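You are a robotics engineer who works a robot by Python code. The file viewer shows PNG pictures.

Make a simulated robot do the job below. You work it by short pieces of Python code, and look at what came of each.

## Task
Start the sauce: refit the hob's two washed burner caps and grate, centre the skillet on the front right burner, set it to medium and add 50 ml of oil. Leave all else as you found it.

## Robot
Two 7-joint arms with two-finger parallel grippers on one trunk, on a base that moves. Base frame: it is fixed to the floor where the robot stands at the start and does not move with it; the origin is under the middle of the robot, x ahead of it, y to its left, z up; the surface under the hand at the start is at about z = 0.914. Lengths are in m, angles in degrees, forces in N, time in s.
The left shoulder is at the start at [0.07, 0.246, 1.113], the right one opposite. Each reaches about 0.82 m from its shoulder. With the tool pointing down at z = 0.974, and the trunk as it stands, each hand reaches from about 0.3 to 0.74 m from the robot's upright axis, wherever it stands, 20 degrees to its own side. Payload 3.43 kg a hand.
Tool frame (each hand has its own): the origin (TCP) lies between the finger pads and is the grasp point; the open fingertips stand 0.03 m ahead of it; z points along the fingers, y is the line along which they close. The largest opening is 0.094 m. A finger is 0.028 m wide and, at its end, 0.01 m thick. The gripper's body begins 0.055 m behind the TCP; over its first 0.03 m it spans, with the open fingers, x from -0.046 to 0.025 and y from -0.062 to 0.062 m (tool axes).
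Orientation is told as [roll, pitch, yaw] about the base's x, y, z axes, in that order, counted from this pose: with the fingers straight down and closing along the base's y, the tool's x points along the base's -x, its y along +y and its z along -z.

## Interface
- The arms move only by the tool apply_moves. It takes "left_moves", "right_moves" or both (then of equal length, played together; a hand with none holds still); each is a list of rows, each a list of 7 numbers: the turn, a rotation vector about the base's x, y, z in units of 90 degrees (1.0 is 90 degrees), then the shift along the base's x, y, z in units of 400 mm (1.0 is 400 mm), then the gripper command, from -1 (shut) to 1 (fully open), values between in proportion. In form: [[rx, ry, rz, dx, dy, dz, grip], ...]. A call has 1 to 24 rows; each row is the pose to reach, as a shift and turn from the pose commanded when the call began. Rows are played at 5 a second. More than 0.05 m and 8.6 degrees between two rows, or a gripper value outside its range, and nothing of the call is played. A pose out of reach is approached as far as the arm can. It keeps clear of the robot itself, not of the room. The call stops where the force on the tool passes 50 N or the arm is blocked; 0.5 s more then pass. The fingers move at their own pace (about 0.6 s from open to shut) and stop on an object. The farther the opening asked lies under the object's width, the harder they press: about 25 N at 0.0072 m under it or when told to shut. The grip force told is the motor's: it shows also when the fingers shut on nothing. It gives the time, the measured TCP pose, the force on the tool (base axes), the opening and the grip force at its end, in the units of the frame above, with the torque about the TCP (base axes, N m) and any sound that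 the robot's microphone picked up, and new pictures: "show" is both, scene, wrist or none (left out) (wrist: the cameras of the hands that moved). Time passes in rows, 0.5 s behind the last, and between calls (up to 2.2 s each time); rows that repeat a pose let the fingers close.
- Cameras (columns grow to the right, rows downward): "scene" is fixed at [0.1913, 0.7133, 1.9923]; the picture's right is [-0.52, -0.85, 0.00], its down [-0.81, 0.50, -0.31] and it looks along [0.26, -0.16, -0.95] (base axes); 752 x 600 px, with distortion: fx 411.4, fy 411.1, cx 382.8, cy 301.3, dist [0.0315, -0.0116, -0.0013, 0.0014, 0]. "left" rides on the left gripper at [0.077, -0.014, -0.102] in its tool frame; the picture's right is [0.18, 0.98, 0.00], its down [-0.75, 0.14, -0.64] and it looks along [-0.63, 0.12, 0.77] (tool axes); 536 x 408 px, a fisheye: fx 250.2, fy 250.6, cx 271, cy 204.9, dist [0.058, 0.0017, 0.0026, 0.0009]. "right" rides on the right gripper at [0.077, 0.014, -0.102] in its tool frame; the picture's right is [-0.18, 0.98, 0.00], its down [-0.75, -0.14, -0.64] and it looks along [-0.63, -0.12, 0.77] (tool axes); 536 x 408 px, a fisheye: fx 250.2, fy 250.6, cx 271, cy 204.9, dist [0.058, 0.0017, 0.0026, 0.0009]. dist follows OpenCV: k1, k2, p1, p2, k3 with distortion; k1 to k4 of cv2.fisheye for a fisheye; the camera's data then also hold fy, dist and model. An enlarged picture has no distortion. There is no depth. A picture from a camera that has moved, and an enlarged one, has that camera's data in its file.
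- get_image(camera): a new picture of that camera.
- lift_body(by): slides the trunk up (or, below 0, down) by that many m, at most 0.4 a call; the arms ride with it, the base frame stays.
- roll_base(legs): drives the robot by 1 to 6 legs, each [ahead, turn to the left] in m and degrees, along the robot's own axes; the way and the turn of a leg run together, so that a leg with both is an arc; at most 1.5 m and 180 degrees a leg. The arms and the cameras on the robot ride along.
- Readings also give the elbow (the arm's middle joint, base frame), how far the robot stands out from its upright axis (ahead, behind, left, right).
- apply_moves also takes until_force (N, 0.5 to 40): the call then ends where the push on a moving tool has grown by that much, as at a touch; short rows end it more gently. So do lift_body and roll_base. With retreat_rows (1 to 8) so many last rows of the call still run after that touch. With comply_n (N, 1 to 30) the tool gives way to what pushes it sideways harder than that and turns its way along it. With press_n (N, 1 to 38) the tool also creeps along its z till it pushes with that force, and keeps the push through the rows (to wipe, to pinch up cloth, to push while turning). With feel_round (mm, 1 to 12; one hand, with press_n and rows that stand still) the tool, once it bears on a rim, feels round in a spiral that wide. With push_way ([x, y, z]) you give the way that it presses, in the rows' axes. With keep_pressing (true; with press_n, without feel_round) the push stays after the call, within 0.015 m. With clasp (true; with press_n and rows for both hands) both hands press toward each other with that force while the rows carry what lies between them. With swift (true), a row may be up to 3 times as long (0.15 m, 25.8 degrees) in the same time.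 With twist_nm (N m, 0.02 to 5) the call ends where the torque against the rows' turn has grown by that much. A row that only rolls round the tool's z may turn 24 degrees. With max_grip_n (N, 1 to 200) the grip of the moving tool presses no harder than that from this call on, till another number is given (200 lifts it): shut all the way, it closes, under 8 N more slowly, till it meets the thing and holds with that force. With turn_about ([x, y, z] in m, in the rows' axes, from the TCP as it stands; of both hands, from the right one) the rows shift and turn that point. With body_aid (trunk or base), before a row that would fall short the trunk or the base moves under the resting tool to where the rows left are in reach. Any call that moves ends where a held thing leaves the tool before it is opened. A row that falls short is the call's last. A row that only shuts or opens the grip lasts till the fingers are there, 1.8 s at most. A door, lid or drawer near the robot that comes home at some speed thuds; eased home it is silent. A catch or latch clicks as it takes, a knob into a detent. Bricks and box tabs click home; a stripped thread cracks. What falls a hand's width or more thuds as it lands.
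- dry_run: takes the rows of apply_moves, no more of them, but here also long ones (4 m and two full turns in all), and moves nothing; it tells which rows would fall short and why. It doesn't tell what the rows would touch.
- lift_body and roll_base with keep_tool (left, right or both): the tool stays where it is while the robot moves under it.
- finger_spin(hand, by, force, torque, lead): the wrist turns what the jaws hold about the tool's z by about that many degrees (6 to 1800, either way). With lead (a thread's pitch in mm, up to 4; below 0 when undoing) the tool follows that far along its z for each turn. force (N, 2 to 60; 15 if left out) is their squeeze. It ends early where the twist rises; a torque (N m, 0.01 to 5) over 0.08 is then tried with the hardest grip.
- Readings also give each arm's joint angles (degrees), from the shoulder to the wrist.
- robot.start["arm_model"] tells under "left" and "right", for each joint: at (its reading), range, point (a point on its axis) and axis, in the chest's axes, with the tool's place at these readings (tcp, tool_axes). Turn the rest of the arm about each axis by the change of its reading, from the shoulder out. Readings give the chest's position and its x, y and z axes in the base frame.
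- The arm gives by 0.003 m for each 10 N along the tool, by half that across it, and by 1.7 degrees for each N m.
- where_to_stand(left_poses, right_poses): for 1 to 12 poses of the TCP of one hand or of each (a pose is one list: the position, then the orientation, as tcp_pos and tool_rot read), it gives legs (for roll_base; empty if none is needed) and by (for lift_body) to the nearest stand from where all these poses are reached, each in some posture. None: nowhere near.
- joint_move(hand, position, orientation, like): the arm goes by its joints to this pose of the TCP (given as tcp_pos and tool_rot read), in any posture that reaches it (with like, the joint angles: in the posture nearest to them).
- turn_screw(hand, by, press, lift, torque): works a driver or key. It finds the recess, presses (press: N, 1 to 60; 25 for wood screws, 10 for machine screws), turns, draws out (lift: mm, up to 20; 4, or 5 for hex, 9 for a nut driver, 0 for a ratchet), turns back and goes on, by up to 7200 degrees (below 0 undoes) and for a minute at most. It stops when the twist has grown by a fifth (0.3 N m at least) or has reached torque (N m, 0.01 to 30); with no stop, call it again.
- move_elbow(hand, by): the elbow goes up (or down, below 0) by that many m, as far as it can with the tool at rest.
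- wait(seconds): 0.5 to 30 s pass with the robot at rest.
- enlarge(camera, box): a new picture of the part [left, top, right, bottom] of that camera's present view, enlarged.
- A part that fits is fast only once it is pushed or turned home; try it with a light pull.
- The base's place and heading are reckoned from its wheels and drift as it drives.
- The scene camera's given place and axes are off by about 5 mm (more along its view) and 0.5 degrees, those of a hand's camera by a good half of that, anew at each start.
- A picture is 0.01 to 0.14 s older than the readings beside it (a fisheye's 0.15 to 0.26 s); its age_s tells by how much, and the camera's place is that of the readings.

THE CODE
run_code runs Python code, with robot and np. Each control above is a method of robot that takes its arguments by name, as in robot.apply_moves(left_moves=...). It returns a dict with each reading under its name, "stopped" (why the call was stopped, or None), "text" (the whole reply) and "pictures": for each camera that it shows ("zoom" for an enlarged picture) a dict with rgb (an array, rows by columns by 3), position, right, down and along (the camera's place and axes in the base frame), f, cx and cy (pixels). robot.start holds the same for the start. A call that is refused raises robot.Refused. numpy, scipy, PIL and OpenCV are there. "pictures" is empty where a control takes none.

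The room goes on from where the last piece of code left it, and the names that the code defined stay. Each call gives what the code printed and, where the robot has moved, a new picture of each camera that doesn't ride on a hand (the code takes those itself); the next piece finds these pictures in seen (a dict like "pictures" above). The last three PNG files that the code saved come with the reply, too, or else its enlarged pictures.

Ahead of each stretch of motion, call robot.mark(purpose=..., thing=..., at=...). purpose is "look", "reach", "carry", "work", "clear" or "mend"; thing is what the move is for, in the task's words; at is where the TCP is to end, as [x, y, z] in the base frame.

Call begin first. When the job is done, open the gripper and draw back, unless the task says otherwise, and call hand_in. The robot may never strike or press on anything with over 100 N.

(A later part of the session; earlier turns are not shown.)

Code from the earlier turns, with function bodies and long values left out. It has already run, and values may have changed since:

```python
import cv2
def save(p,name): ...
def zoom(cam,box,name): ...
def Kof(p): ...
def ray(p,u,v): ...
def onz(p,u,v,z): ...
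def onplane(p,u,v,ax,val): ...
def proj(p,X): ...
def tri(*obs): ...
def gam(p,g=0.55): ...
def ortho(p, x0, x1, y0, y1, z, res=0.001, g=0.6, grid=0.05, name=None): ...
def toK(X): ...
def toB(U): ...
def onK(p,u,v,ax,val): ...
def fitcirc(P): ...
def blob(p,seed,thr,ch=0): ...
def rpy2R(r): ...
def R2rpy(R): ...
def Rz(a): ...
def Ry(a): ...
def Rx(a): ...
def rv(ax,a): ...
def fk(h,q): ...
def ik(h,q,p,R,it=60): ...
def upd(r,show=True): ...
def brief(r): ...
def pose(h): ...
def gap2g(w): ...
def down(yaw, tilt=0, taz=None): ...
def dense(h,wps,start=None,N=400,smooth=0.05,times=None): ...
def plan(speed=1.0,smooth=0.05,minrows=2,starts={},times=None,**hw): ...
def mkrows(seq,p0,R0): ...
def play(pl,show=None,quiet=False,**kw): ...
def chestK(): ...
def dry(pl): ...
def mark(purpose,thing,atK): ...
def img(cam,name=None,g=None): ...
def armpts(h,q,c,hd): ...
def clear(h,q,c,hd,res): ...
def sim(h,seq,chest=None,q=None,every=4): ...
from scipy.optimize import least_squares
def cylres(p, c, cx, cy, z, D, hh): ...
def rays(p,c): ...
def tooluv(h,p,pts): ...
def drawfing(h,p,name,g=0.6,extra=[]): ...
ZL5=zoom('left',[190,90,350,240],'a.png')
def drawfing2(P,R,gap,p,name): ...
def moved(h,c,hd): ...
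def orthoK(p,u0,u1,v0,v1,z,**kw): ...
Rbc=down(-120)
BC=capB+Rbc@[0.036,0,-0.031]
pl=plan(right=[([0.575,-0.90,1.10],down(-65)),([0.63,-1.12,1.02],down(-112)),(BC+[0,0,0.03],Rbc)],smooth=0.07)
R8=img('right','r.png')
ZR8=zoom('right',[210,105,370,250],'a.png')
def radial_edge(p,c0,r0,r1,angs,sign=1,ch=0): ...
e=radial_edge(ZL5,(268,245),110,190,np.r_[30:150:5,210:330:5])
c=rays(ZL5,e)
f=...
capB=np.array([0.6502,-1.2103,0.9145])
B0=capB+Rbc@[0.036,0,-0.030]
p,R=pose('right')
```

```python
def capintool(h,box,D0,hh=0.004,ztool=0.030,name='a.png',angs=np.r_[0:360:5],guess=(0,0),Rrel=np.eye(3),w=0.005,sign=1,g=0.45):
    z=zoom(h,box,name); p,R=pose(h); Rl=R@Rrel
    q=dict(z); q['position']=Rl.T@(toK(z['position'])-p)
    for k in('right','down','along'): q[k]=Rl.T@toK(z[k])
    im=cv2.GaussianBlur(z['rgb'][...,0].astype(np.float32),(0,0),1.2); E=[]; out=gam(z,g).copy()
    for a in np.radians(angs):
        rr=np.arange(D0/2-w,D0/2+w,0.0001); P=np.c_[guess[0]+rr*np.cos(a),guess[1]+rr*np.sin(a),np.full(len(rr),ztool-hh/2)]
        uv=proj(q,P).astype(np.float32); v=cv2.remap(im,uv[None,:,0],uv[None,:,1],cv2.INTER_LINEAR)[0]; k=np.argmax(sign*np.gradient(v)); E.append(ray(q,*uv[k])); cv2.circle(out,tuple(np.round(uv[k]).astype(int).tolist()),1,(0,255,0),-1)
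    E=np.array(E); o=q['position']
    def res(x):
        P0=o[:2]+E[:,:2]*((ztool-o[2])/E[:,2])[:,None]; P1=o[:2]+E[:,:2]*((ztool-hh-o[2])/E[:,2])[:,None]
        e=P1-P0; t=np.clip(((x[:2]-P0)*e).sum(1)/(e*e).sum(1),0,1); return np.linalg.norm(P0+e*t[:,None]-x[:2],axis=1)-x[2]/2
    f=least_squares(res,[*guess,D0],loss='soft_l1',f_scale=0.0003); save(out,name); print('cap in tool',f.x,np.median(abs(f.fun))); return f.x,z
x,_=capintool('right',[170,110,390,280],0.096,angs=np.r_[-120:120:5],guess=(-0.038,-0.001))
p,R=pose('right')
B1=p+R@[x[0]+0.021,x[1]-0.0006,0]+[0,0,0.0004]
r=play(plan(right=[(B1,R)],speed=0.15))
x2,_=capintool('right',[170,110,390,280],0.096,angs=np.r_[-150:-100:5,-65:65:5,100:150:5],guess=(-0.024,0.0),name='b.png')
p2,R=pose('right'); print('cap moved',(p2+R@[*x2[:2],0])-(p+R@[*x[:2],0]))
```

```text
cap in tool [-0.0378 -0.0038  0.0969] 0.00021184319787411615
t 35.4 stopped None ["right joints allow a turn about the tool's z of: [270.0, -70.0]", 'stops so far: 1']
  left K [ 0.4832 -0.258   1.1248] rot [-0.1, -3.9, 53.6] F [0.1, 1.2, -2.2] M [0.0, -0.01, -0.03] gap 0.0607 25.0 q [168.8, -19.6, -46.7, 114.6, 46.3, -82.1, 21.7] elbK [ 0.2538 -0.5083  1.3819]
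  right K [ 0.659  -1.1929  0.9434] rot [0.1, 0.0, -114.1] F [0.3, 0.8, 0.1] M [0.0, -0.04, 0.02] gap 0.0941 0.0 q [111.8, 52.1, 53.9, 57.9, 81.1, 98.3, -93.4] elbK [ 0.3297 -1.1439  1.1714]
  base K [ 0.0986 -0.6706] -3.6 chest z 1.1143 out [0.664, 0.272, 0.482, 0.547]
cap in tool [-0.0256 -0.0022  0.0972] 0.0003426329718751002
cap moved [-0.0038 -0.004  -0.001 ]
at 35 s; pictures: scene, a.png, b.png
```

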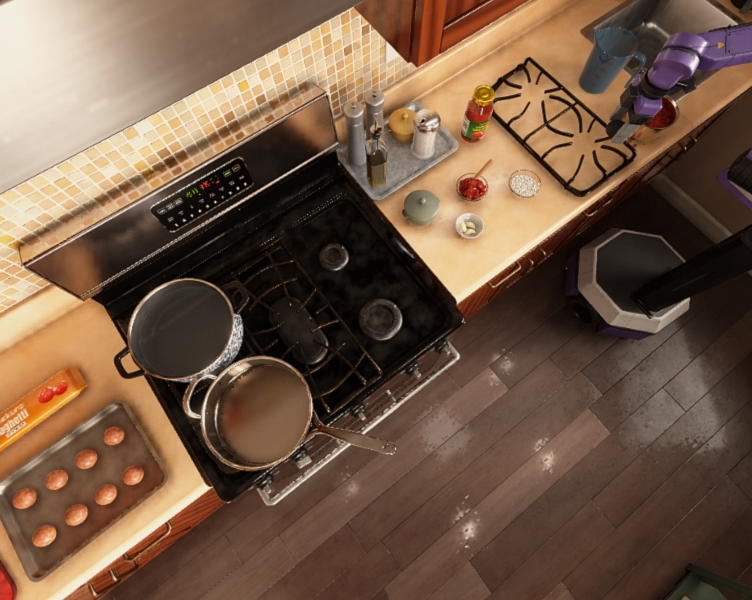

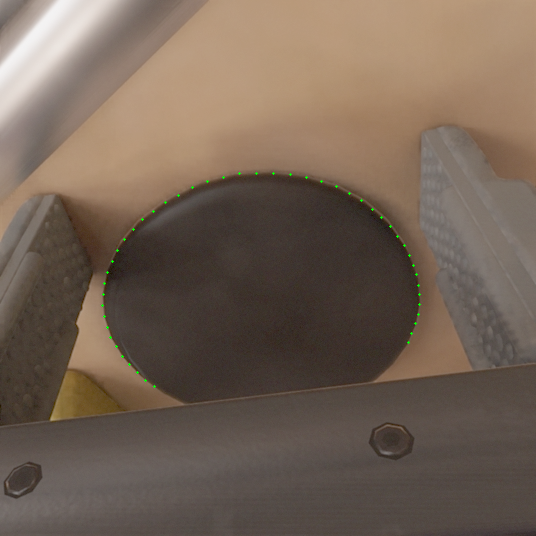

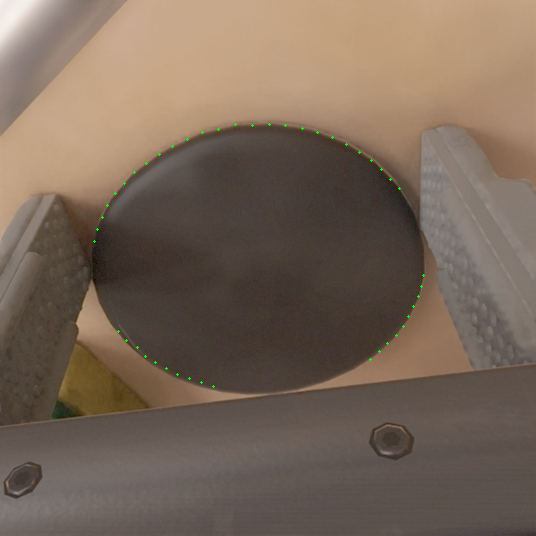

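```python
p,R=pose('right')
r=play({'right':[(p,R,gap2g(0.088)),(p,R,gap2g(0.078)),(p,R,-1)]})
AN=np.r_[-150:-100:5,-65:65:5,100:150:5]
x3,_=capintool('right',[170,110,390,280],0.096,angs=AN,guess=(-0.026,-0.002),name='a.png')
if r['right_finger_gap']>0.085:
    mark('carry','large burner cap',p+[0,0.005,0.02])
    r=play(plan(right=[(p+[0,0.005,0.02],R)],speed=0.2))
    x4,_=capintool('right',[170,110,390,280],0.096,angs=AN,guess=(-0.026,-0.002),name='b.png')
```

```text
t 36.1 stopped None ["right joints allow a turn about the tool's z of: [270.0, -70.0]", 'stops so far: 1']
  left K [ 0.4832 -0.2579  1.1249] rot [-0.1, -3.9, 53.6] F [0.3, 0.1, -0.6] M [0.01, 0.01, 0.0] gap 0.0607 25.2 q [168.8, -19.6, -46.7, 114.6, 46.3, -82.1, 21.7] elbK [ 0.2538 -0.5083  1.3819]
  right K [ 0.6589 -1.1929  0.9433] rot [0.0, 0.0, -114.1] F [-0.4, -0.5, 1.0] M [0.04, 0.06, 0.02] gap 0.0928 23.7 q [111.8, 52.1, 53.9, 57.9, 81.1, 98.3, -93.4] elbK [ 0.3297 -1.1439  1.1714]
  base K [ 0.0986 -0.6706] -3.6 chest z 1.1143 out [0.664, 0.272, 0.482, 0.547]
cap in tool [-0.0257 -0.0028  0.0983] 0.00015413788523704897
t 37.5 stopped None ["right joints allow a turn about the tool's z of: [270.0, -70.0]", 'stops so far: 1']
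  left K [ 0.4835 -0.2581  1.1249] rot [-0.1, -3.9, 53.6] F [0.5, -0.7, -0.3] M [0.02, 0.0, 0.03] gap 0.0607 24.7 q [168.8, -19.6, -46.7, 114.6, 46.3, -82.1, 21.7] elbK [ 0.2538 -0.5083  1.3819]
  right K [ 0.6589 -1.1878  0.9638] rot [0.0, 0.1, -114.0] F [0.4, 0.1, -1.6] M [0.0, -0.02, 0.03] gap 0.0927 22.5 q [114.3, 51.9, 53.4, 58.5, 80.4, 100.8, -93.9] elbK [ 0.3293 -1.1449  1.1803]
  base K [ 0.0986 -0.6706] -3.6 chest z 1.1143 out [0.664, 0.272, 0.482, 0.545]
cap in tool [-0.0266 -0.0029  0.0923] 0.0014493140992653288
at 37 s; pictures: scene, a.png, b.png
```

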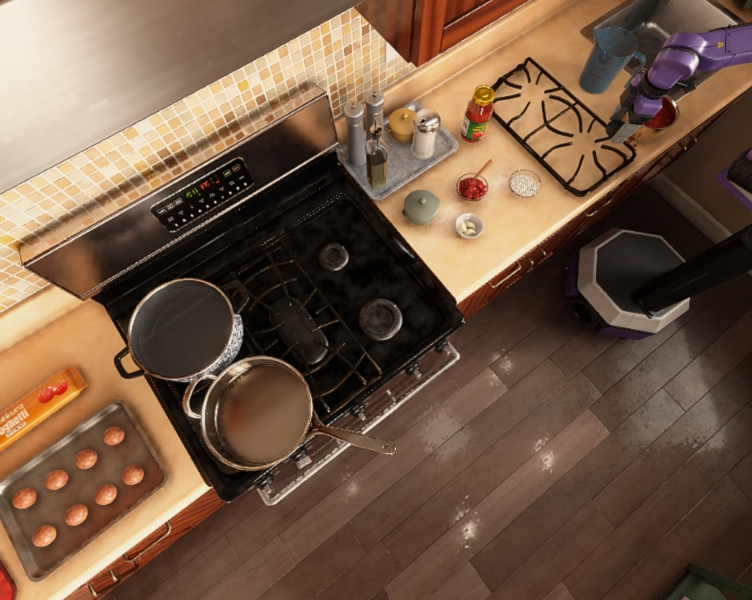

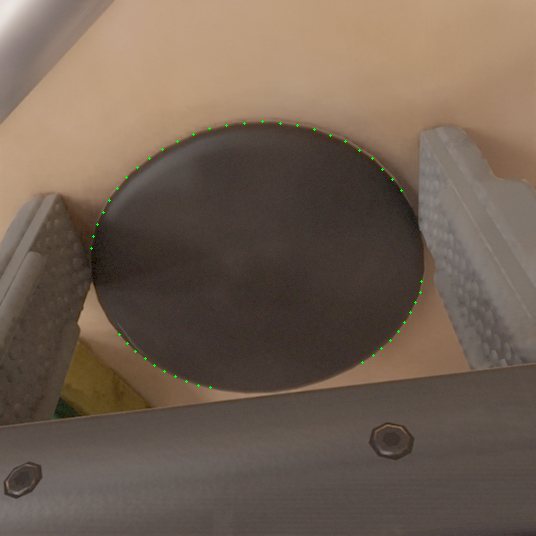

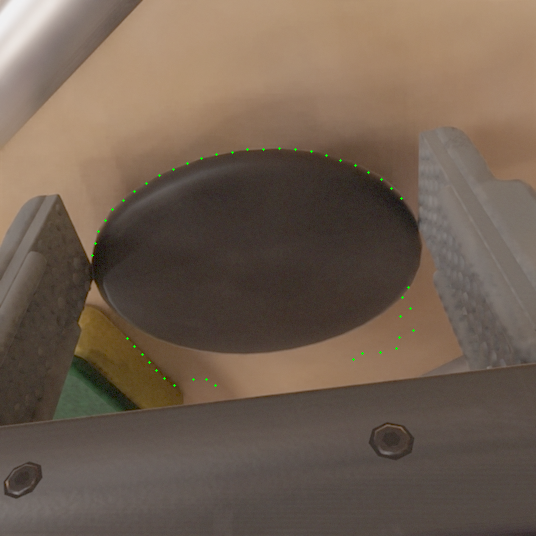

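```python
def toolcam(h,z):
    p,R=pose(h); q=dict(z); q['position']=R.T@(toK(z['position'])-p)
    for k in('right','down','along'): q[k]=R.T@toK(z[k])
    return q
def captilt(h,box,D,thr,x0,name,seed=(260,250),hh=0.004,keep=lambda c:(c[:,0]>110)&(c[:,0]<405)):
    z=zoom(h,box,name); q=toolcam(h,z); c=blob(z,seed,thr); c=c[keep(c)][::6]; out=gam(z,0.45).copy()
    for u in c: cv2.circle(out,tuple(u.tolist()),1,(0,255,0),-1)
    E=np.array([ray(q,*u) for u in c]); save(out,name)
    def res(x):
        Rr=Ry(x[3])@Rx(x[4]); o=Rr.T@(q['position']-x[:3]); d=E@Rr
        P0=o[:2]+d[:,:2]*((0-o[2])/d[:,2])[:,None]; P1=o[:2]+d[:,:2]*((-hh-o[2])/d[:,2])[:,None]
        e=P1-P0; t=np.clip(((-P0)*e).sum(1)/(e*e).sum(1),0,1); return np.linalg.norm(P0+e*t[:,None],axis=1)-D/2
    f=least_squares(res,x0,loss='soft_l1',f_scale=0.0003,x_scale=[.001,.001,.001,1,1]); print('cap',f.x,np.median(abs(f.fun))); return f.x
z=zoom('right',[170,110,390,280],'a.png'); print(z['rgb'][250,260],z['rgb'][140,260],z['rgb'][365,260])
x=captilt('right',[170,110,390,280],0.097,38,[-0.025,-0.002,0.033,15,0],'a.png')
p,R=pose('right'); print('far edge z',(p+R@(x[:3]+Ry(x[3])@[-0.0485,0,0]))[2])
Zt=zoom('scene',[712,0,752,32],'b.png'); save(gam(Zt,0.5),'b.png')
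```

```text
[13  9  8] [63 39 24] [93 57 33]
cap [-0.0183  0.0008  0.0129 -3.2438 37.1849] 0.007796308494870764
far edge z 0.9535634795143751
at 37 s; pictures: a.png, b.png
```

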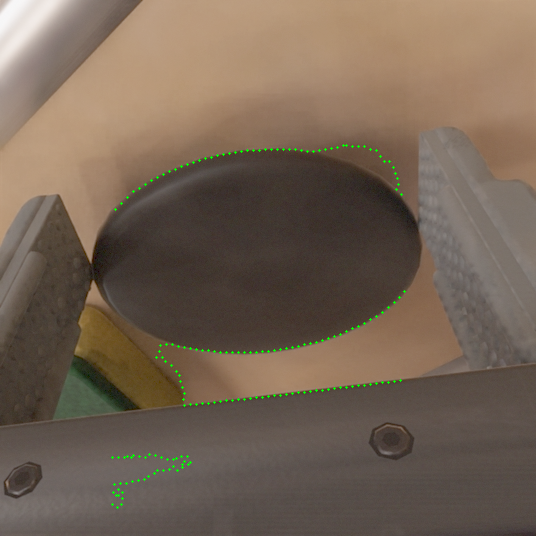

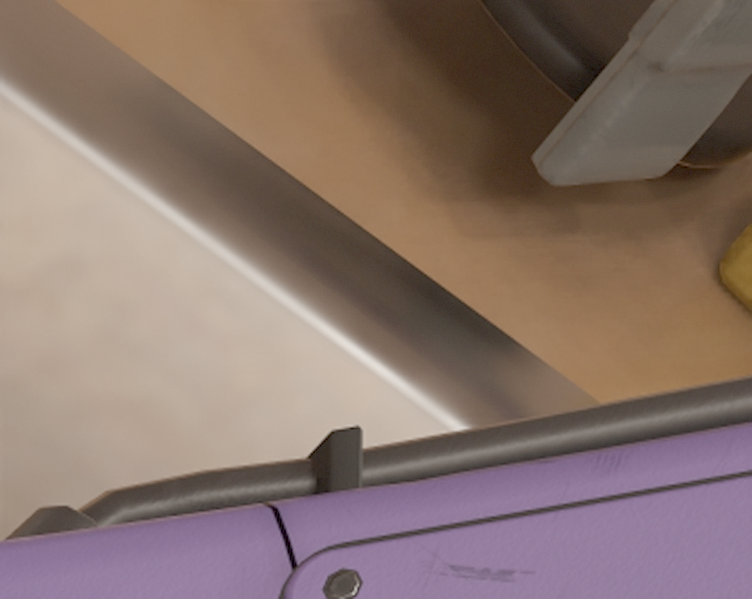

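```python
def fitdisc(q,c,D,x0,hh=0.004):
    E=np.array([ray(q,*u) for u in c])
    def res(x):
        Rr=Ry(x[3])@Rx(x[4]); o=Rr.T@(q['position']-x[:3]); d=E@Rr
        P0=o[:2]+d[:,:2]*((0-o[2])/d[:,2])[:,None]; P1=o[:2]+d[:,:2]*((-hh-o[2])/d[:,2])[:,None]
        e=P1-P0; t=np.clip(((-P0)*e).sum(1)/(e*e).sum(1),0,1); return np.linalg.norm(P0+e*t[:,None],axis=1)-D/2
    f=least_squares(res,x0,loss='soft_l1',f_scale=0.0003,x_scale=[.001,.001,.001,1,1]); print('cap',f.x,np.median(abs(f.fun))); return f.x
c=[(93,257),(105,220),(135,190),(175,167),(216,154),(279,148),(326,155),(368,172),(401,198),(421,245),(405,292),(370,321),(318,343),(250,353),(190,347),(140,329),(105,297)]
x=fitdisc(toolcam('right',z),c,0.097,[-0.025,-0.002,0.033,15,0])
print('far edge z',(p+R@(x[:3]+Ry(x[3])@[-0.0485,0,0]))[2])
```

```text
cap [-0.0243 -0.0029  0.0356 16.8662 -0.7681] 0.00016243014120552457
far edge z 0.9140482477524335
at 37 s; pictures: none, as the robot has not moved
```

```python
p,R=pose('right')
CT=np.array([0.014,0,0.030])
pd=np.array([p[0],p[1],0.9445])
Cw=pd+Rbc@CT+Rbc[:,0]*0.002+[0,0,0.0005]
def tilted(t): return down(-120,t,-120)
mark('mend','large burner cap',Cw-tilted(32)@CT)
seq=[(p+(pd-p)*s,Rbc,-1) for s in(0.4,0.8,1.0)]+[(pd,Rbc,1)]
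seq+=[(Cw+[0,0,0.002*np.sin(np.pi*t/32)]-tilted(t)@CT,tilted(t),1) for t in(2,7,14,21,28,32)]
seq+=[(Cw-Rbc[:,0]*s-tilted(32)@CT,tilted(32),1) for s in(0.007,0.013,0.016)]
sim('right',seq); dry({'right':seq})
r=play({'right':seq})
R10=img('right','r.png',0.6)
```

```text
0 [ 0.659 -1.188  0.956] [113.  52.  54.  58.  81. 100. -94.] err 0.000 elb [ 0.33 -1.14  1.18] {'wallR': (0.047, 'fore')}
4 [ 0.66  -1.185  0.946] [112.  50.  53.  58.  80.  99. -92.] err 0.000 elb [ 0.33 -1.14  1.17] {}
8 [ 0.668 -1.172  0.949] [111.  34.  41.  52.  68. 110. -91.] err 0.000 elb [ 0.38 -1.08  1.19] {}
12 [ 0.661 -1.184  0.948] [112.  33.  39.  52.  66. 111. -92.] err 0.000 elb [ 0.38 -1.08  1.19] {}
13 rows: every row is in reach
t 40.6 stopped None ["right joints allow a turn about the tool's z of: [310.0, -80.0]", 'stops so far: 1']
  left K [ 0.4833 -0.2578  1.1247] rot [-0.1, -3.9, 53.6] F [0.0, -0.1, -1.0] M [0.0, 0.0, 0.01] gap 0.0607 25.7 q [168.8, -19.6, -46.7, 114.6, 46.3, -82.1, 21.7] elbK [ 0.2538 -0.5083  1.3819]
  right K [ 0.66   -1.1826  0.9495] rot [-0.1, -32.0, -114.0] F [0.5, -0.2, 0.3] M [0.03, 0.0, -0.02] gap 0.0941 0.0 q [112.1, 33.7, 38.4, 52.9, 66.4, 111.2, -91.2] elbK [ 0.3838 -1.0784  1.1878]
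  base K [ 0.0986 -0.6706] -3.6 chest z 1.1143 out [0.696, 0.272, 0.482, 0.528]
at 41 s; pictures: scene, r.png
```

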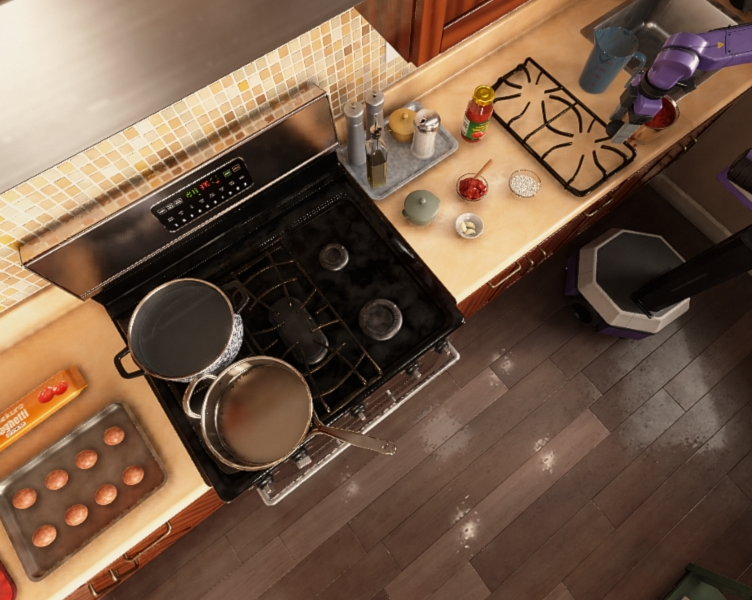

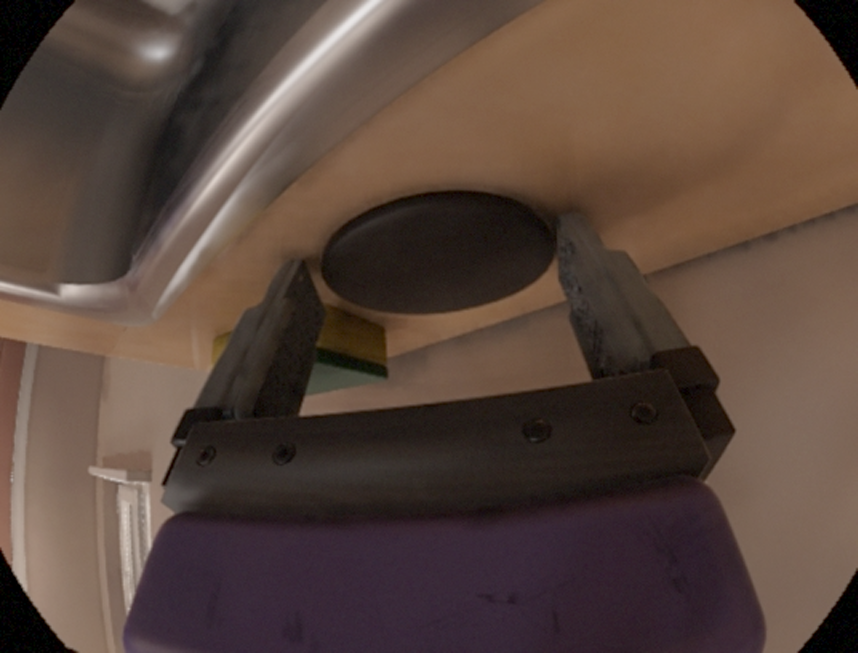

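```python
def capflat(name,guess):
    p,R=pose('right'); Rrel=R.T@Rbc
    x,z=capintool('right',[170,90,390,230],0.097,hh=0.004,ztool=p[2]-0.915,angs=AN,guess=guess,Rrel=Rrel,name=name,w=0.009)
    C=Rbc.T@(R@CT); print('cap centre from corner',x[0]-C[0],x[1],'corner z',p[2]-C[2]); return p+Rbc@[x[0],x[1],0],x[0]-C[0],x[1]
c1,dx,dy=capflat('a.png',(-0.031,-0.002))
p,R=pose('right')
Cz=(p+R@CT)[2]
t=p+Rbc@[dx+0.014,dy+0.0025,0]+[0,0,0.9142-Cz]
r=play({'right':[(np.r_[(p+(t-p)*s)[:2],t[2]],R,1) for s in(0.2,0.5,0.8,1)]})
c2,dx,dy=capflat('b.png',(-0.023,-0.002)); print(c2-c1)
```

```text
cap in tool [-0.0284 -0.0003  0.0969] 0.0004751956501109801
cap centre from corner -0.024380456105250435 -0.0003455768017578034 corner z 0.9166397261655659
t 41.7 stopped None ["right joints allow a turn about the tool's z of: [310.0, -80.0]", 'stops so far: 1']
  left K [ 0.4822 -0.2575  1.1242] rot [-0.1, -3.9, 53.7] F [0.4, -0.1, -1.3] M [-0.01, 0.01, -0.02] gap 0.0607 24.6 q [168.8, -19.6, -46.7, 114.6, 46.3, -82.1, 21.7] elbK [ 0.2538 -0.5083  1.3819]
  right K [ 0.6583 -1.1914  0.9466] rot [0.0, -31.9, -114.0] F [0.0, 2.6, 2.0] M [0.04, -0.04, 0.01] gap 0.0941 0.0 q [111.9, 34.6, 38.3, 52.4, 66.4, 110.4, -91.9] elbK [ 0.3816 -1.0808  1.1831]
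  base K [ 0.0986 -0.6706] -3.6 chest z 1.1144 out [0.694, 0.272, 0.483, 0.538]
cap in tool [-0.0229 -0.0032  0.0973] 0.00041223061639510464
cap centre from corner -0.018921919465224833 -0.0032099308049165012 corner z 0.9137327126850128
[-0.0015 -0.0027 -0.0029]
at 42 s; pictures: scene, a.png, b.png
```

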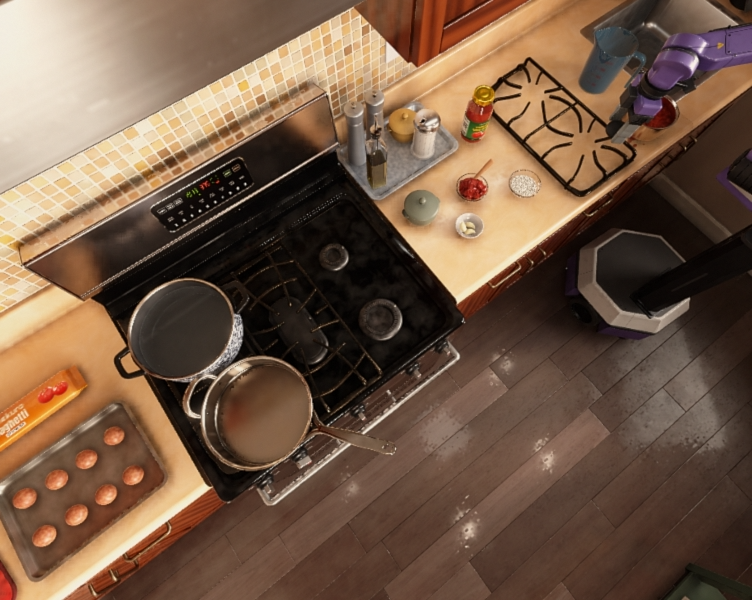

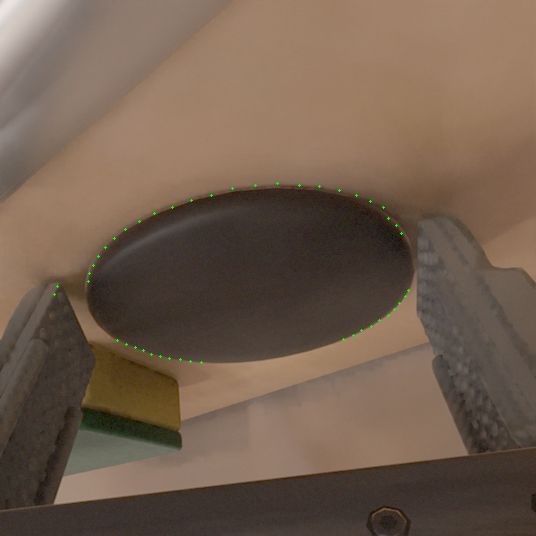

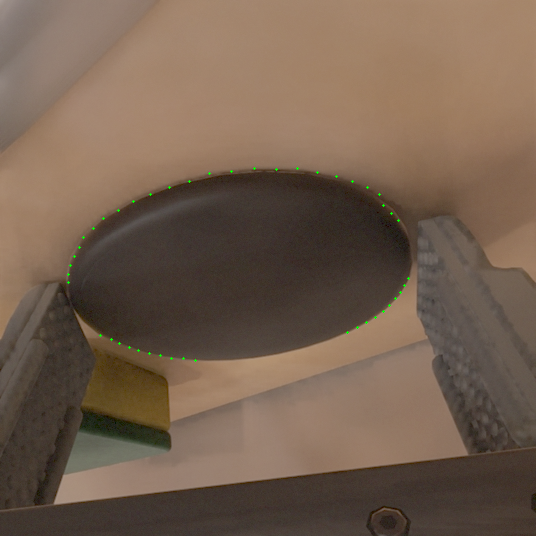

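```python
p,R=pose('right')
t=p+Rbc@[-0.005,-0.0012,0]+[0,0,0.0004]
r=play({'right':[((p+t)/2,R,1),(t,R,1),(t,R,1),(t,R,gap2g(0.087)),(t,R,gap2g(0.078)),(t,R,-1)]})
c3,dx,dy=capflat('b.png',(-0.021,-0.002)); print(c3-c2)
GRASP_B=(pose('right'),c3)
```

```text
t 43.9 stopped None ["right joints allow a turn about the tool's z of: [310.0, -80.0]", 'stops so far: 1']
  left K [ 0.4819 -0.2571  1.1242] rot [-0.1, -3.9, 53.7] F [-0.4, 0.2, -1.0] M [0.02, 0.0, -0.01] gap 0.0607 24.7 q [168.7, -19.6, -46.7, 114.6, 46.3, -82.1, 21.7] elbK [ 0.2538 -0.5083  1.3819]
  right K [ 0.6527 -1.1945  0.9484] rot [0.2, -32.4, -114.1] F [1.8, 1.5, 6.4] M [-0.02, 0.0, 0.04] gap 0.0 19.6 q [112.8, 35.3, 37.8, 53.8, 65.8, 110.4, -91.3] elbK [ 0.3804 -1.086   1.1876]
  base K [ 0.0986 -0.6706] -3.6 chest z 1.1139 out [0.69, 0.272, 0.483, 0.519]
cap in tool [-0.0198 -0.0019  0.0957] 0.0034973109801929372
cap centre from corner -0.015577339106335714 -0.0019347838589811371 corner z 0.9155687414232733
[-0.0029 -0.001   0.0018]
at 44 s; pictures: scene, b.png
```

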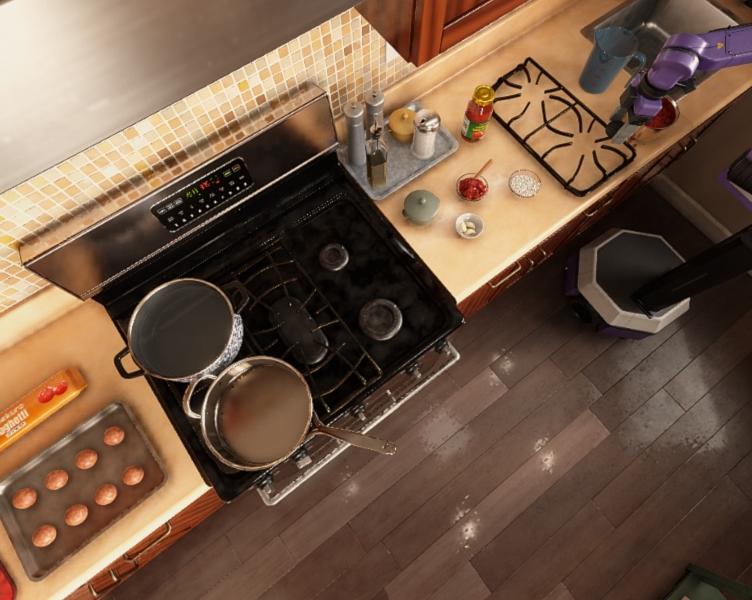

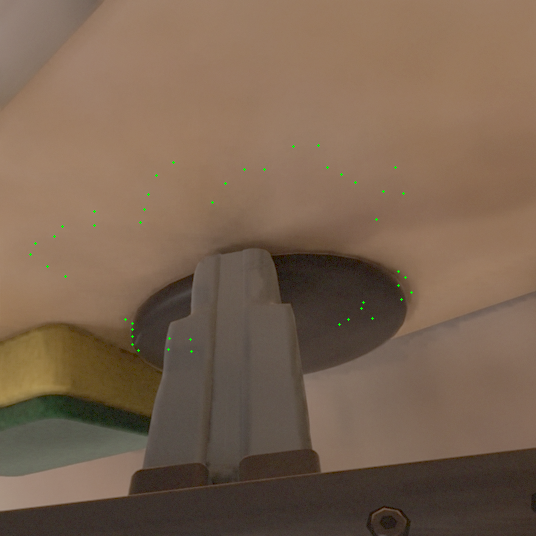

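```python
R11=img('right','r.png',0.6)
orthoK(R11,0.42,0.80,-1.34,-1.10,0.917,res=0.0005,grid=0.02,name='b.png',g=0.45);
Zt=zoom('scene',[712,0,752,32],'c.png'); save(gam(Zt,0.5),'c.png')
```

```text
at 44 s; pictures: r.png, b.png, c.png
```

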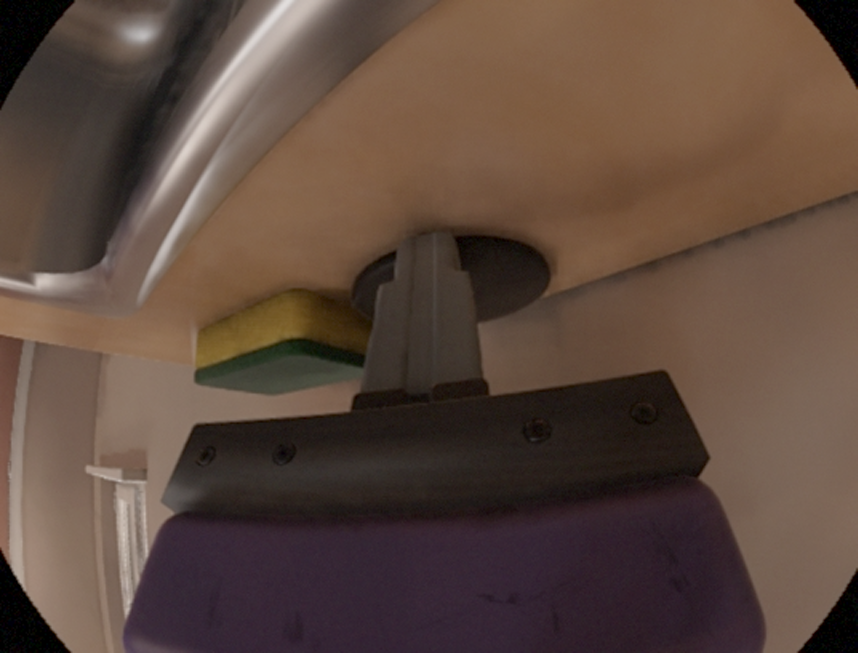

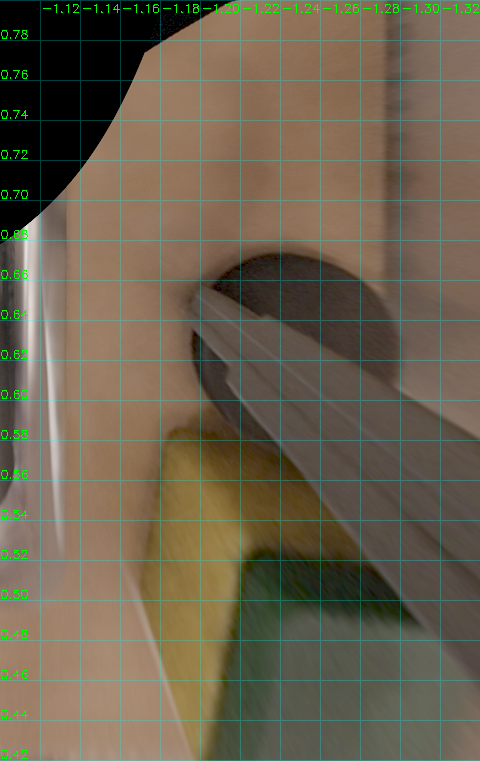

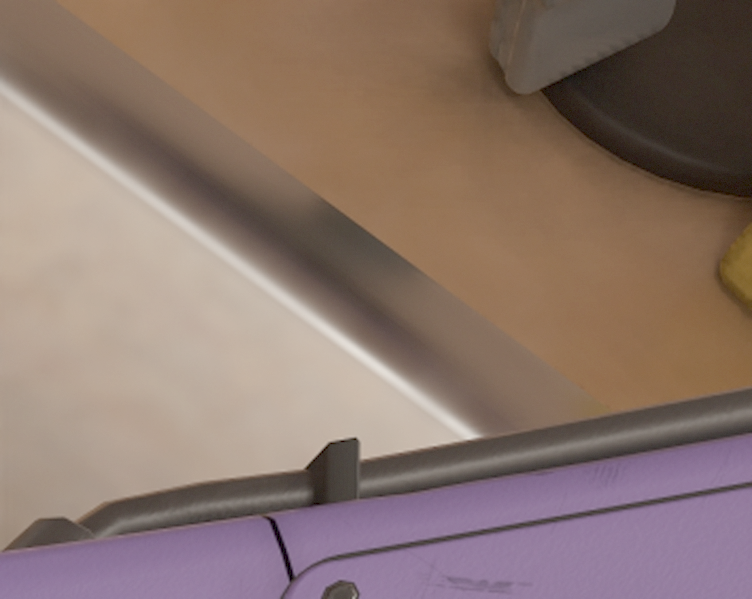

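```python
p,R=pose('right'); Rt=tilted(32)
def atC(C,Rr=None):
    Rr=Rt if Rr is None else Rr
    return (np.array(C)-Rr@CT,Rr,-1)
mark('mend','large burner cap',atC([0.672,-1.195,0.922])[0])
r=play({'right':[atC([0.650,-1.198,0.926]),atC([0.638,-1.222,0.931]),atC([0.626,-1.243,0.928]),atC([0.625,-1.246,0.9235])]})
p,R=pose('right')
d=np.array([0.047,0.051,0])
r=play({'right':[(p+d*s,R,-1) for s in(0,0,0,0.05,0.15,0.3,0.45,0.6,0.75,0.9,1)]},press_n=8,push_way=[0,0,-1])
p,R=pose('right'); print(p+R@CT)
R12=img('right','r.png',0.6)
Zt=zoom('scene',[712,0,752,32],'c.png'); save(gam(Zt,0.5),'c.png')
```

```text
t 45.2 stopped None ["right joints allow a turn about the tool's z of: [320.0, -80.0]", 'stops so far: 1']
  left K [ 0.4827 -0.2577  1.1243] rot [-0.1, -3.9, 53.6] F [-0.1, -0.2, -1.1] M [0.01, 0.01, 0.02] gap 0.0607 24.8 q [168.8, -19.6, -46.7, 114.6, 46.3, -82.1, 21.7] elbK [ 0.2538 -0.5083  1.3819]
  right K [ 0.6283 -1.2436  0.9548] rot [-0.3, -32.0, -113.9] F [-0.2, -0.5, 0.7] M [0.01, 0.0, 0.01] gap 0.0 20.0 q [116.3, 41.8, 35.4, 56.4, 64.6, 108.4, -94.4] elbK [ 0.3568 -1.1124  1.1913]
  base K [ 0.0986 -0.6706] -3.6 chest z 1.1135 out [0.67, 0.272, 0.482, 0.57]
t 47.9 stopped None ["right joints allow a turn about the tool's z of: [280.0, -70.0]", 'stops so far: 1']
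  left K [ 0.482  -0.2574  1.1232] rot [-0.1, -3.9, 53.6] F [-0.1, 0.1, -1.5] M [-0.04, -0.01, 0.01] gap 0.0607 25.0 q [168.8, -19.6, -46.7, 114.6, 46.3, -82.1, 21.7] elbK [ 0.2538 -0.5083  1.3819]
  right K [ 0.6736 -1.1936  0.9532] rot [0.0, -32.1, -114.1] F [-1.6, -1.8, 7.3] M [-0.1, 0.06, -0.03] gap 0.0 19.6 q [108.2, 29.8, 38.1, 42.1, 68.1, 111.9, -97.3] elbK [ 0.399  -1.0649  1.1735]
  base K [ 0.0986 -0.6706] -3.6 chest z 1.1132 out [0.714, 0.272, 0.483, 0.517]
[ 0.6716 -1.1971  0.9203]
at 48 s; pictures: scene, r.png, c.png
```

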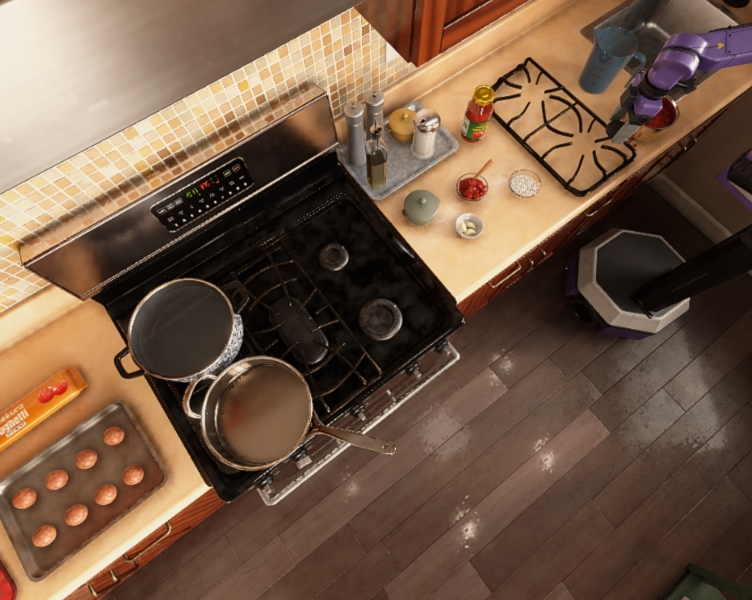

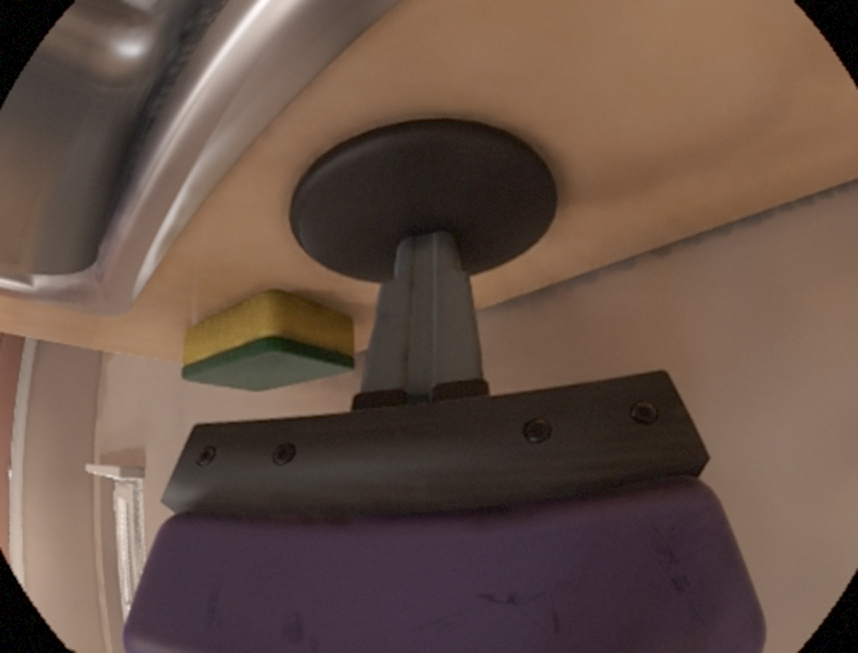

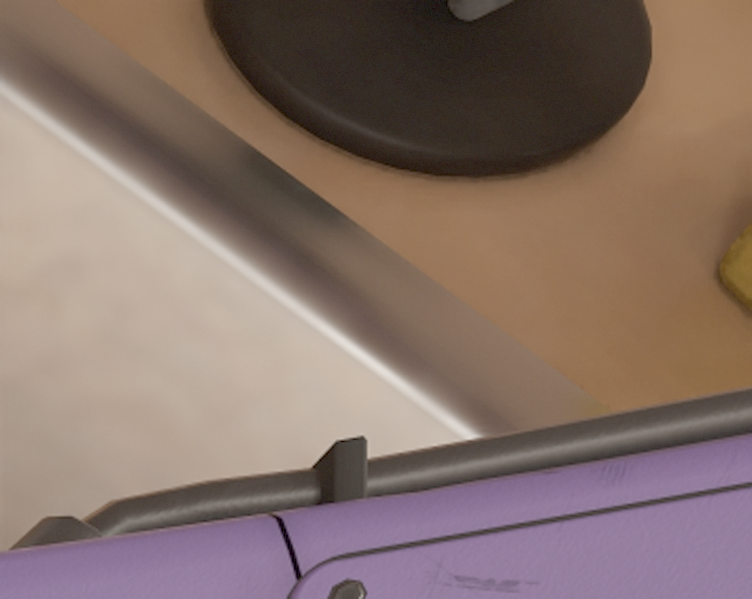

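```python
c=[(290,210),(305,168),(345,140),(400,122),(445,118),(500,131),(540,160),(557,200),(545,235),(510,260),(475,272),(370,279),(325,263),(300,240)]
E=np.array([toK(ray(R12,u/1.6,v/1.6)) for u,v in c])
f=least_squares(lambda x:cylres(R12,E,x[0],x[1],0.915,x[2],0.004),[0.67,-1.19,0.097]); print(f.x)
p,R=pose('right'); C=p+R@CT
d=np.array([0.005,-1.127-f.x[1],0]); print(d)
mark('work','large burner cap',p+d)
r=play({'right':[(p+d*s,R,-1) for s in np.linspace(0.05,1,14)]},press_n=8,push_way=[0,0,-1])
p,R=pose('right'); print(p+R@CT)
R13=img('right','r.png',0.6)
Zt=zoom('scene',[700,0,752,40],'c.png'); save(gam(Zt,0.5),'c.png')
orthoK(R13,0.55,0.80,-1.26,-1.04,0.917,res=0.0004,grid=0.02,name='b.png',g=0.45);
```

```text
[ 0.6711 -1.196   0.0957]
[0.005 0.069 0.   ]
t 51.5 stopped None ["right joints allow a turn about the tool's z of: [270.0, -80.0]", 'stops so far: 1']
  left K [ 0.4818 -0.2578  1.1235] rot [0.0, -4.0, 53.8] F [0.4, 0.4, -0.6] M [-0.03, 0.02, -0.05] gap 0.0607 25.2 q [168.8, -19.6, -46.7, 114.6, 46.3, -82.1, 21.7] elbK [ 0.2538 -0.5083  1.3819]
  right K [ 0.6791 -1.1253  0.9541] rot [0.0, -32.1, -114.0] F [-2.3, -2.7, 6.6] M [-0.09, 0.11, 0.0] gap 0.0 19.4 q [110.6, 26.4, 39.4, 49.9, 68.1, 115.0, -89.9] elbK [ 0.4044 -1.048   1.189 ]
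  base K [ 0.0986 -0.6706] -3.6 chest z 1.1131 out [0.711, 0.272, 0.482, 0.449]
[ 0.677  -1.1289  0.9212]
at 51 s; pictures: scene, r.png, c.png, b.png
```

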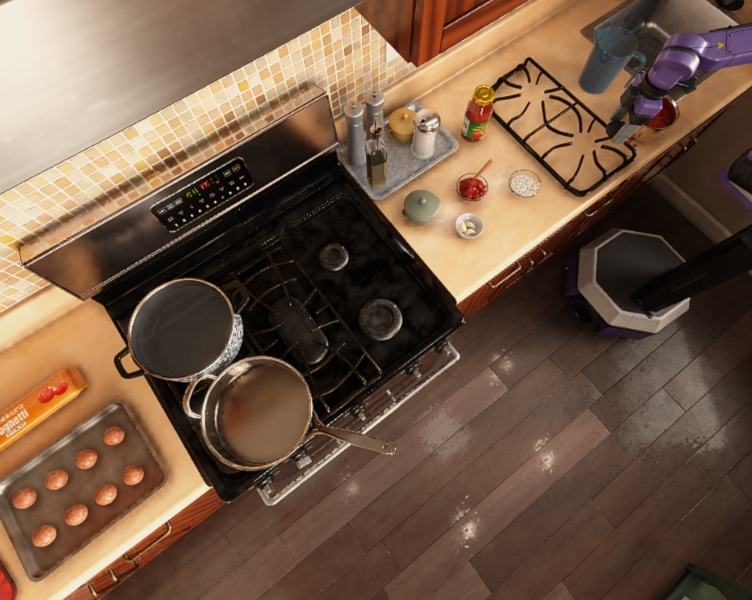

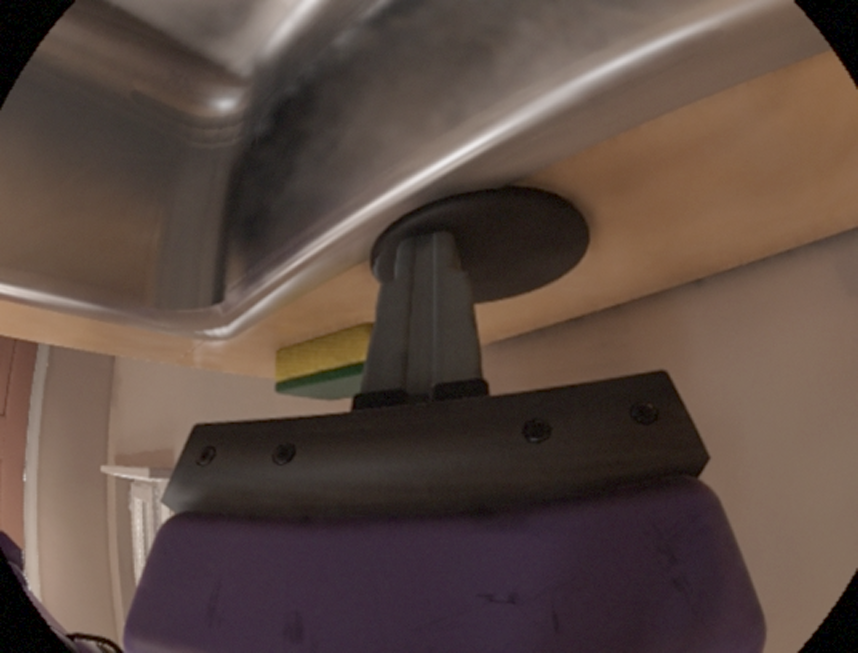

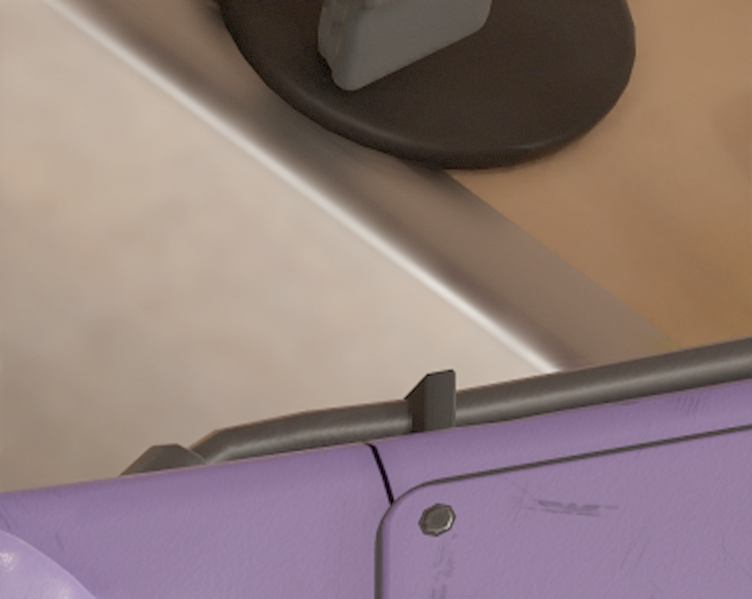

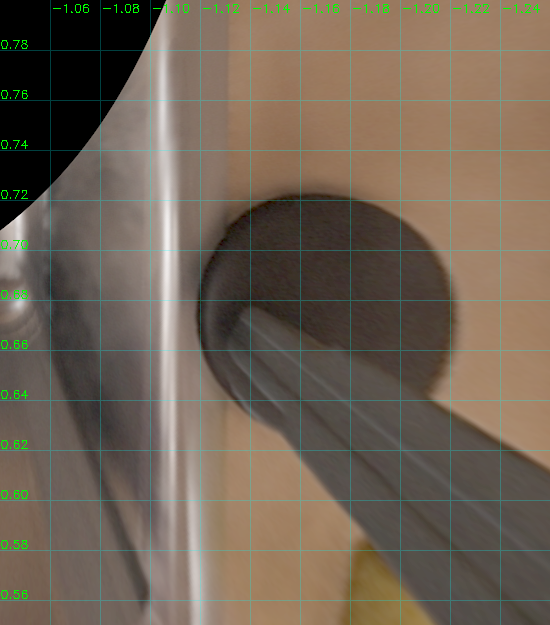

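```python
c=[(371,258),(385,228),(420,206),(465,191),(510,186),(555,194),(582,213),(590,238),(578,265),(540,288),(490,301)]
E=np.array([toK(ray(R13,u/1.6,v/1.6)) for u,v in c])
f=least_squares(lambda x:cylres(R13,E,x[0],x[1],0.915,x[2],0.004),[0.67,-1.19,0.097]); print(f.x)
cap=np.array([*f.x[:2],0.915])+Rbc[:,1]*0.002
Rp=down(-90,-5,-90); LC=np.array([-0.014,0,0.03])
def atL(C,g): return (np.array(C)-Rp@LC,Rp,g)
p,R=pose('right')
mark('mend','large burner cap',atL(cap+[0,0.012,0],1)[0])
pl=plan(right=[(p+[0,0,0.008],down(-117,28,-117),-0.9),(p+[0,-0.002,0.01],down(-98,6,-98),1),atL(cap+[0,0.020,0.004],1)])
sim('right',pl['right']); dry(pl)
r=play(pl)
R90=down(-90)
def capflat2(name,guess,zc=0.915,w=0.008):
    p,R=pose('right'); Rrel=R.T@R90
    x,z=capintool('right',[170,110,390,280],0.097,hh=0.004,ztool=p[2]-zc,angs=np.r_[-125:-100:5,-65:65:5,100:125:5],guess=guess,Rrel=Rrel,name=name,w=w)
    C=R90.T@(R@LC); print('cap centre from corner',x[0]-C[0],x[1],'corner z',p[2]-C[2],'cap',p+R90@[x[0],x[1],0]); return p+R90@[x[0],x[1],0],x[0]-C[0],x[1]
c1,dx,dy=capflat2('a.png',(-0.031,-0.002))
```

```text
[ 0.674  -1.1695  0.0979]
0 [ 0.679 -1.125  0.959] [112.  28.  41.  52.  69. 113. -90.] err 0.000 elb [ 0.4  -1.06  1.19] {'tap': (0.048, 'hand')}
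4 [ 0.679 -1.127  0.964] [ 115.   43.   51.   62.   77.  101. -103.] err 0.000 elb [ 0.35 -1.11  1.19] {}
7 [ 0.676 -1.139  0.95 ] [ 111.   48.   56.   57.   87.   99. -121.] err 0.000 elb [ 0.34 -1.13  1.17] {}
8 rows: every row is in reach
t 53.5 stopped None ["right joints allow a turn about the tool's z of: [290.0, -50.0]", 'stops so far: 1']
  left K [ 0.4837 -0.257   1.1238] rot [0.0, -3.9, 53.6] F [-0.2, 0.3, -1.1] M [0.0, 0.0, -0.01] gap 0.0607 25.2 q [168.8, -19.6, -46.7, 114.6, 46.3, -82.1, 21.7] elbK [ 0.2538 -0.5083  1.3819]
  right K [ 0.677  -1.1394  0.9471] rot [0.3, 5.5, -83.7] F [0.4, -0.1, 0.1] M [-0.01, -0.04, 0.03] gap 0.0935 0.2 q [110.4, 48.4, 55.8, 57.7, 87.0, 98.2, -120.8] elbK [ 0.3413 -1.13    1.1705]
  base K [ 0.0986 -0.6706] -3.6 chest z 1.1126 out [0.67, 0.272, 0.482, 0.525]
cap in tool [-0.0284  0.001   0.0942] 0.00011925992436676025
cap centre from corner -0.0172962697847601 0.000965461342882508 corner z 0.9158966828530455 cap [ 0.678  -1.1678  0.9471]
at 53 s; pictures: scene, a.png
```

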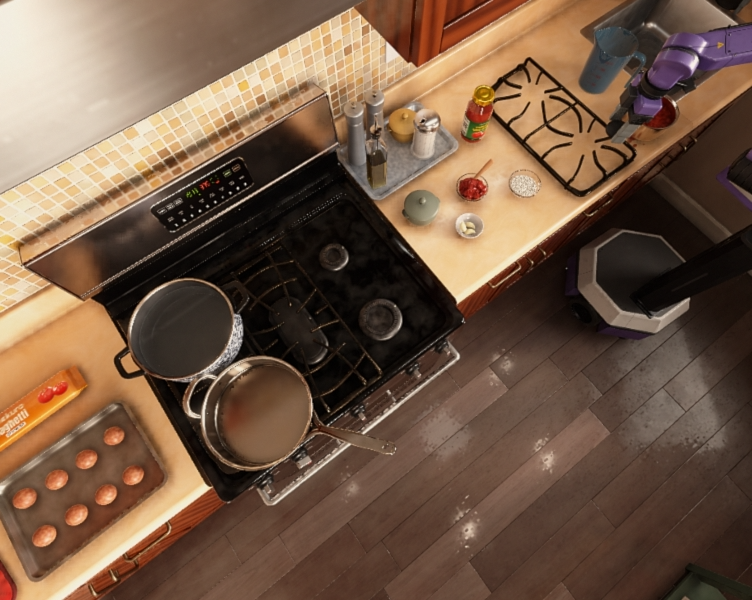

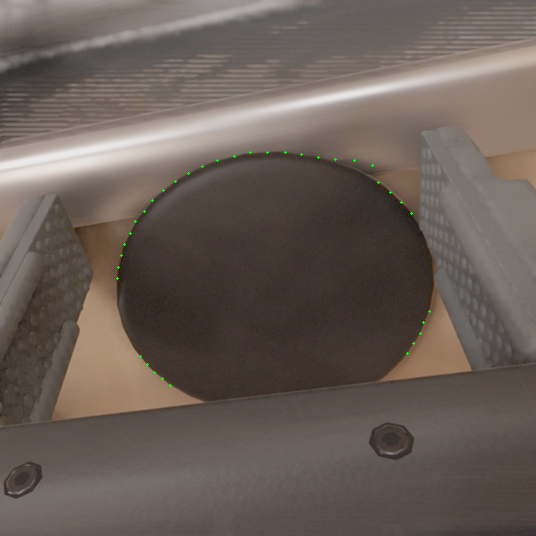

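```python
c1,dx,dy=capflat2('a.png',(-0.029,0.0),zc=0.914)
p,R=pose('right')
t=p+R90@[dx+0.0065,dy+0.0025,0]+[0,0,-0.0018]
r=play({'right':[(p+(t-p)*[1,0.25,0.6],Rp,1),(p+(t-p)*[1,0.6,1],Rp,1),(t,Rp,1)]})
```

```text
cap in tool [-0.0291  0.0008  0.095 ] 0.00015639471783712028
cap centre from corner -0.01804529968994729 0.0008332303067630638 corner z 0.9158966828530455 cap [ 0.6778 -1.1685  0.9471]
t 54.4 stopped None ["right joints allow a turn about the tool's z of: [290.0, -50.0]", 'stops so far: 1']
  left K [ 0.4833 -0.2566  1.1238] rot [0.0, -3.9, 53.6] F [-0.1, -0.7, -1.0] M [0.02, -0.01, 0.0] gap 0.0607 24.6 q [168.8, -19.6, -46.7, 114.6, 46.3, -82.1, 21.7] elbK [ 0.2538 -0.5083  1.3819]
  right K [ 0.6794 -1.1482  0.9457] rot [-0.3, 4.7, -84.1] F [0.5, 0.9, 1.9] M [0.03, -0.09, 0.05] gap 0.0934 0.0 q [109.5, 47.1, 55.3, 54.4, 87.0, 99.0, -122.7] elbK [ 0.3502 -1.1272  1.1706]
  base K [ 0.0986 -0.6706] -3.6 chest z 1.1127 out [0.673, 0.272, 0.482, 0.525]
at 54 s; pictures: scene, a.png
```

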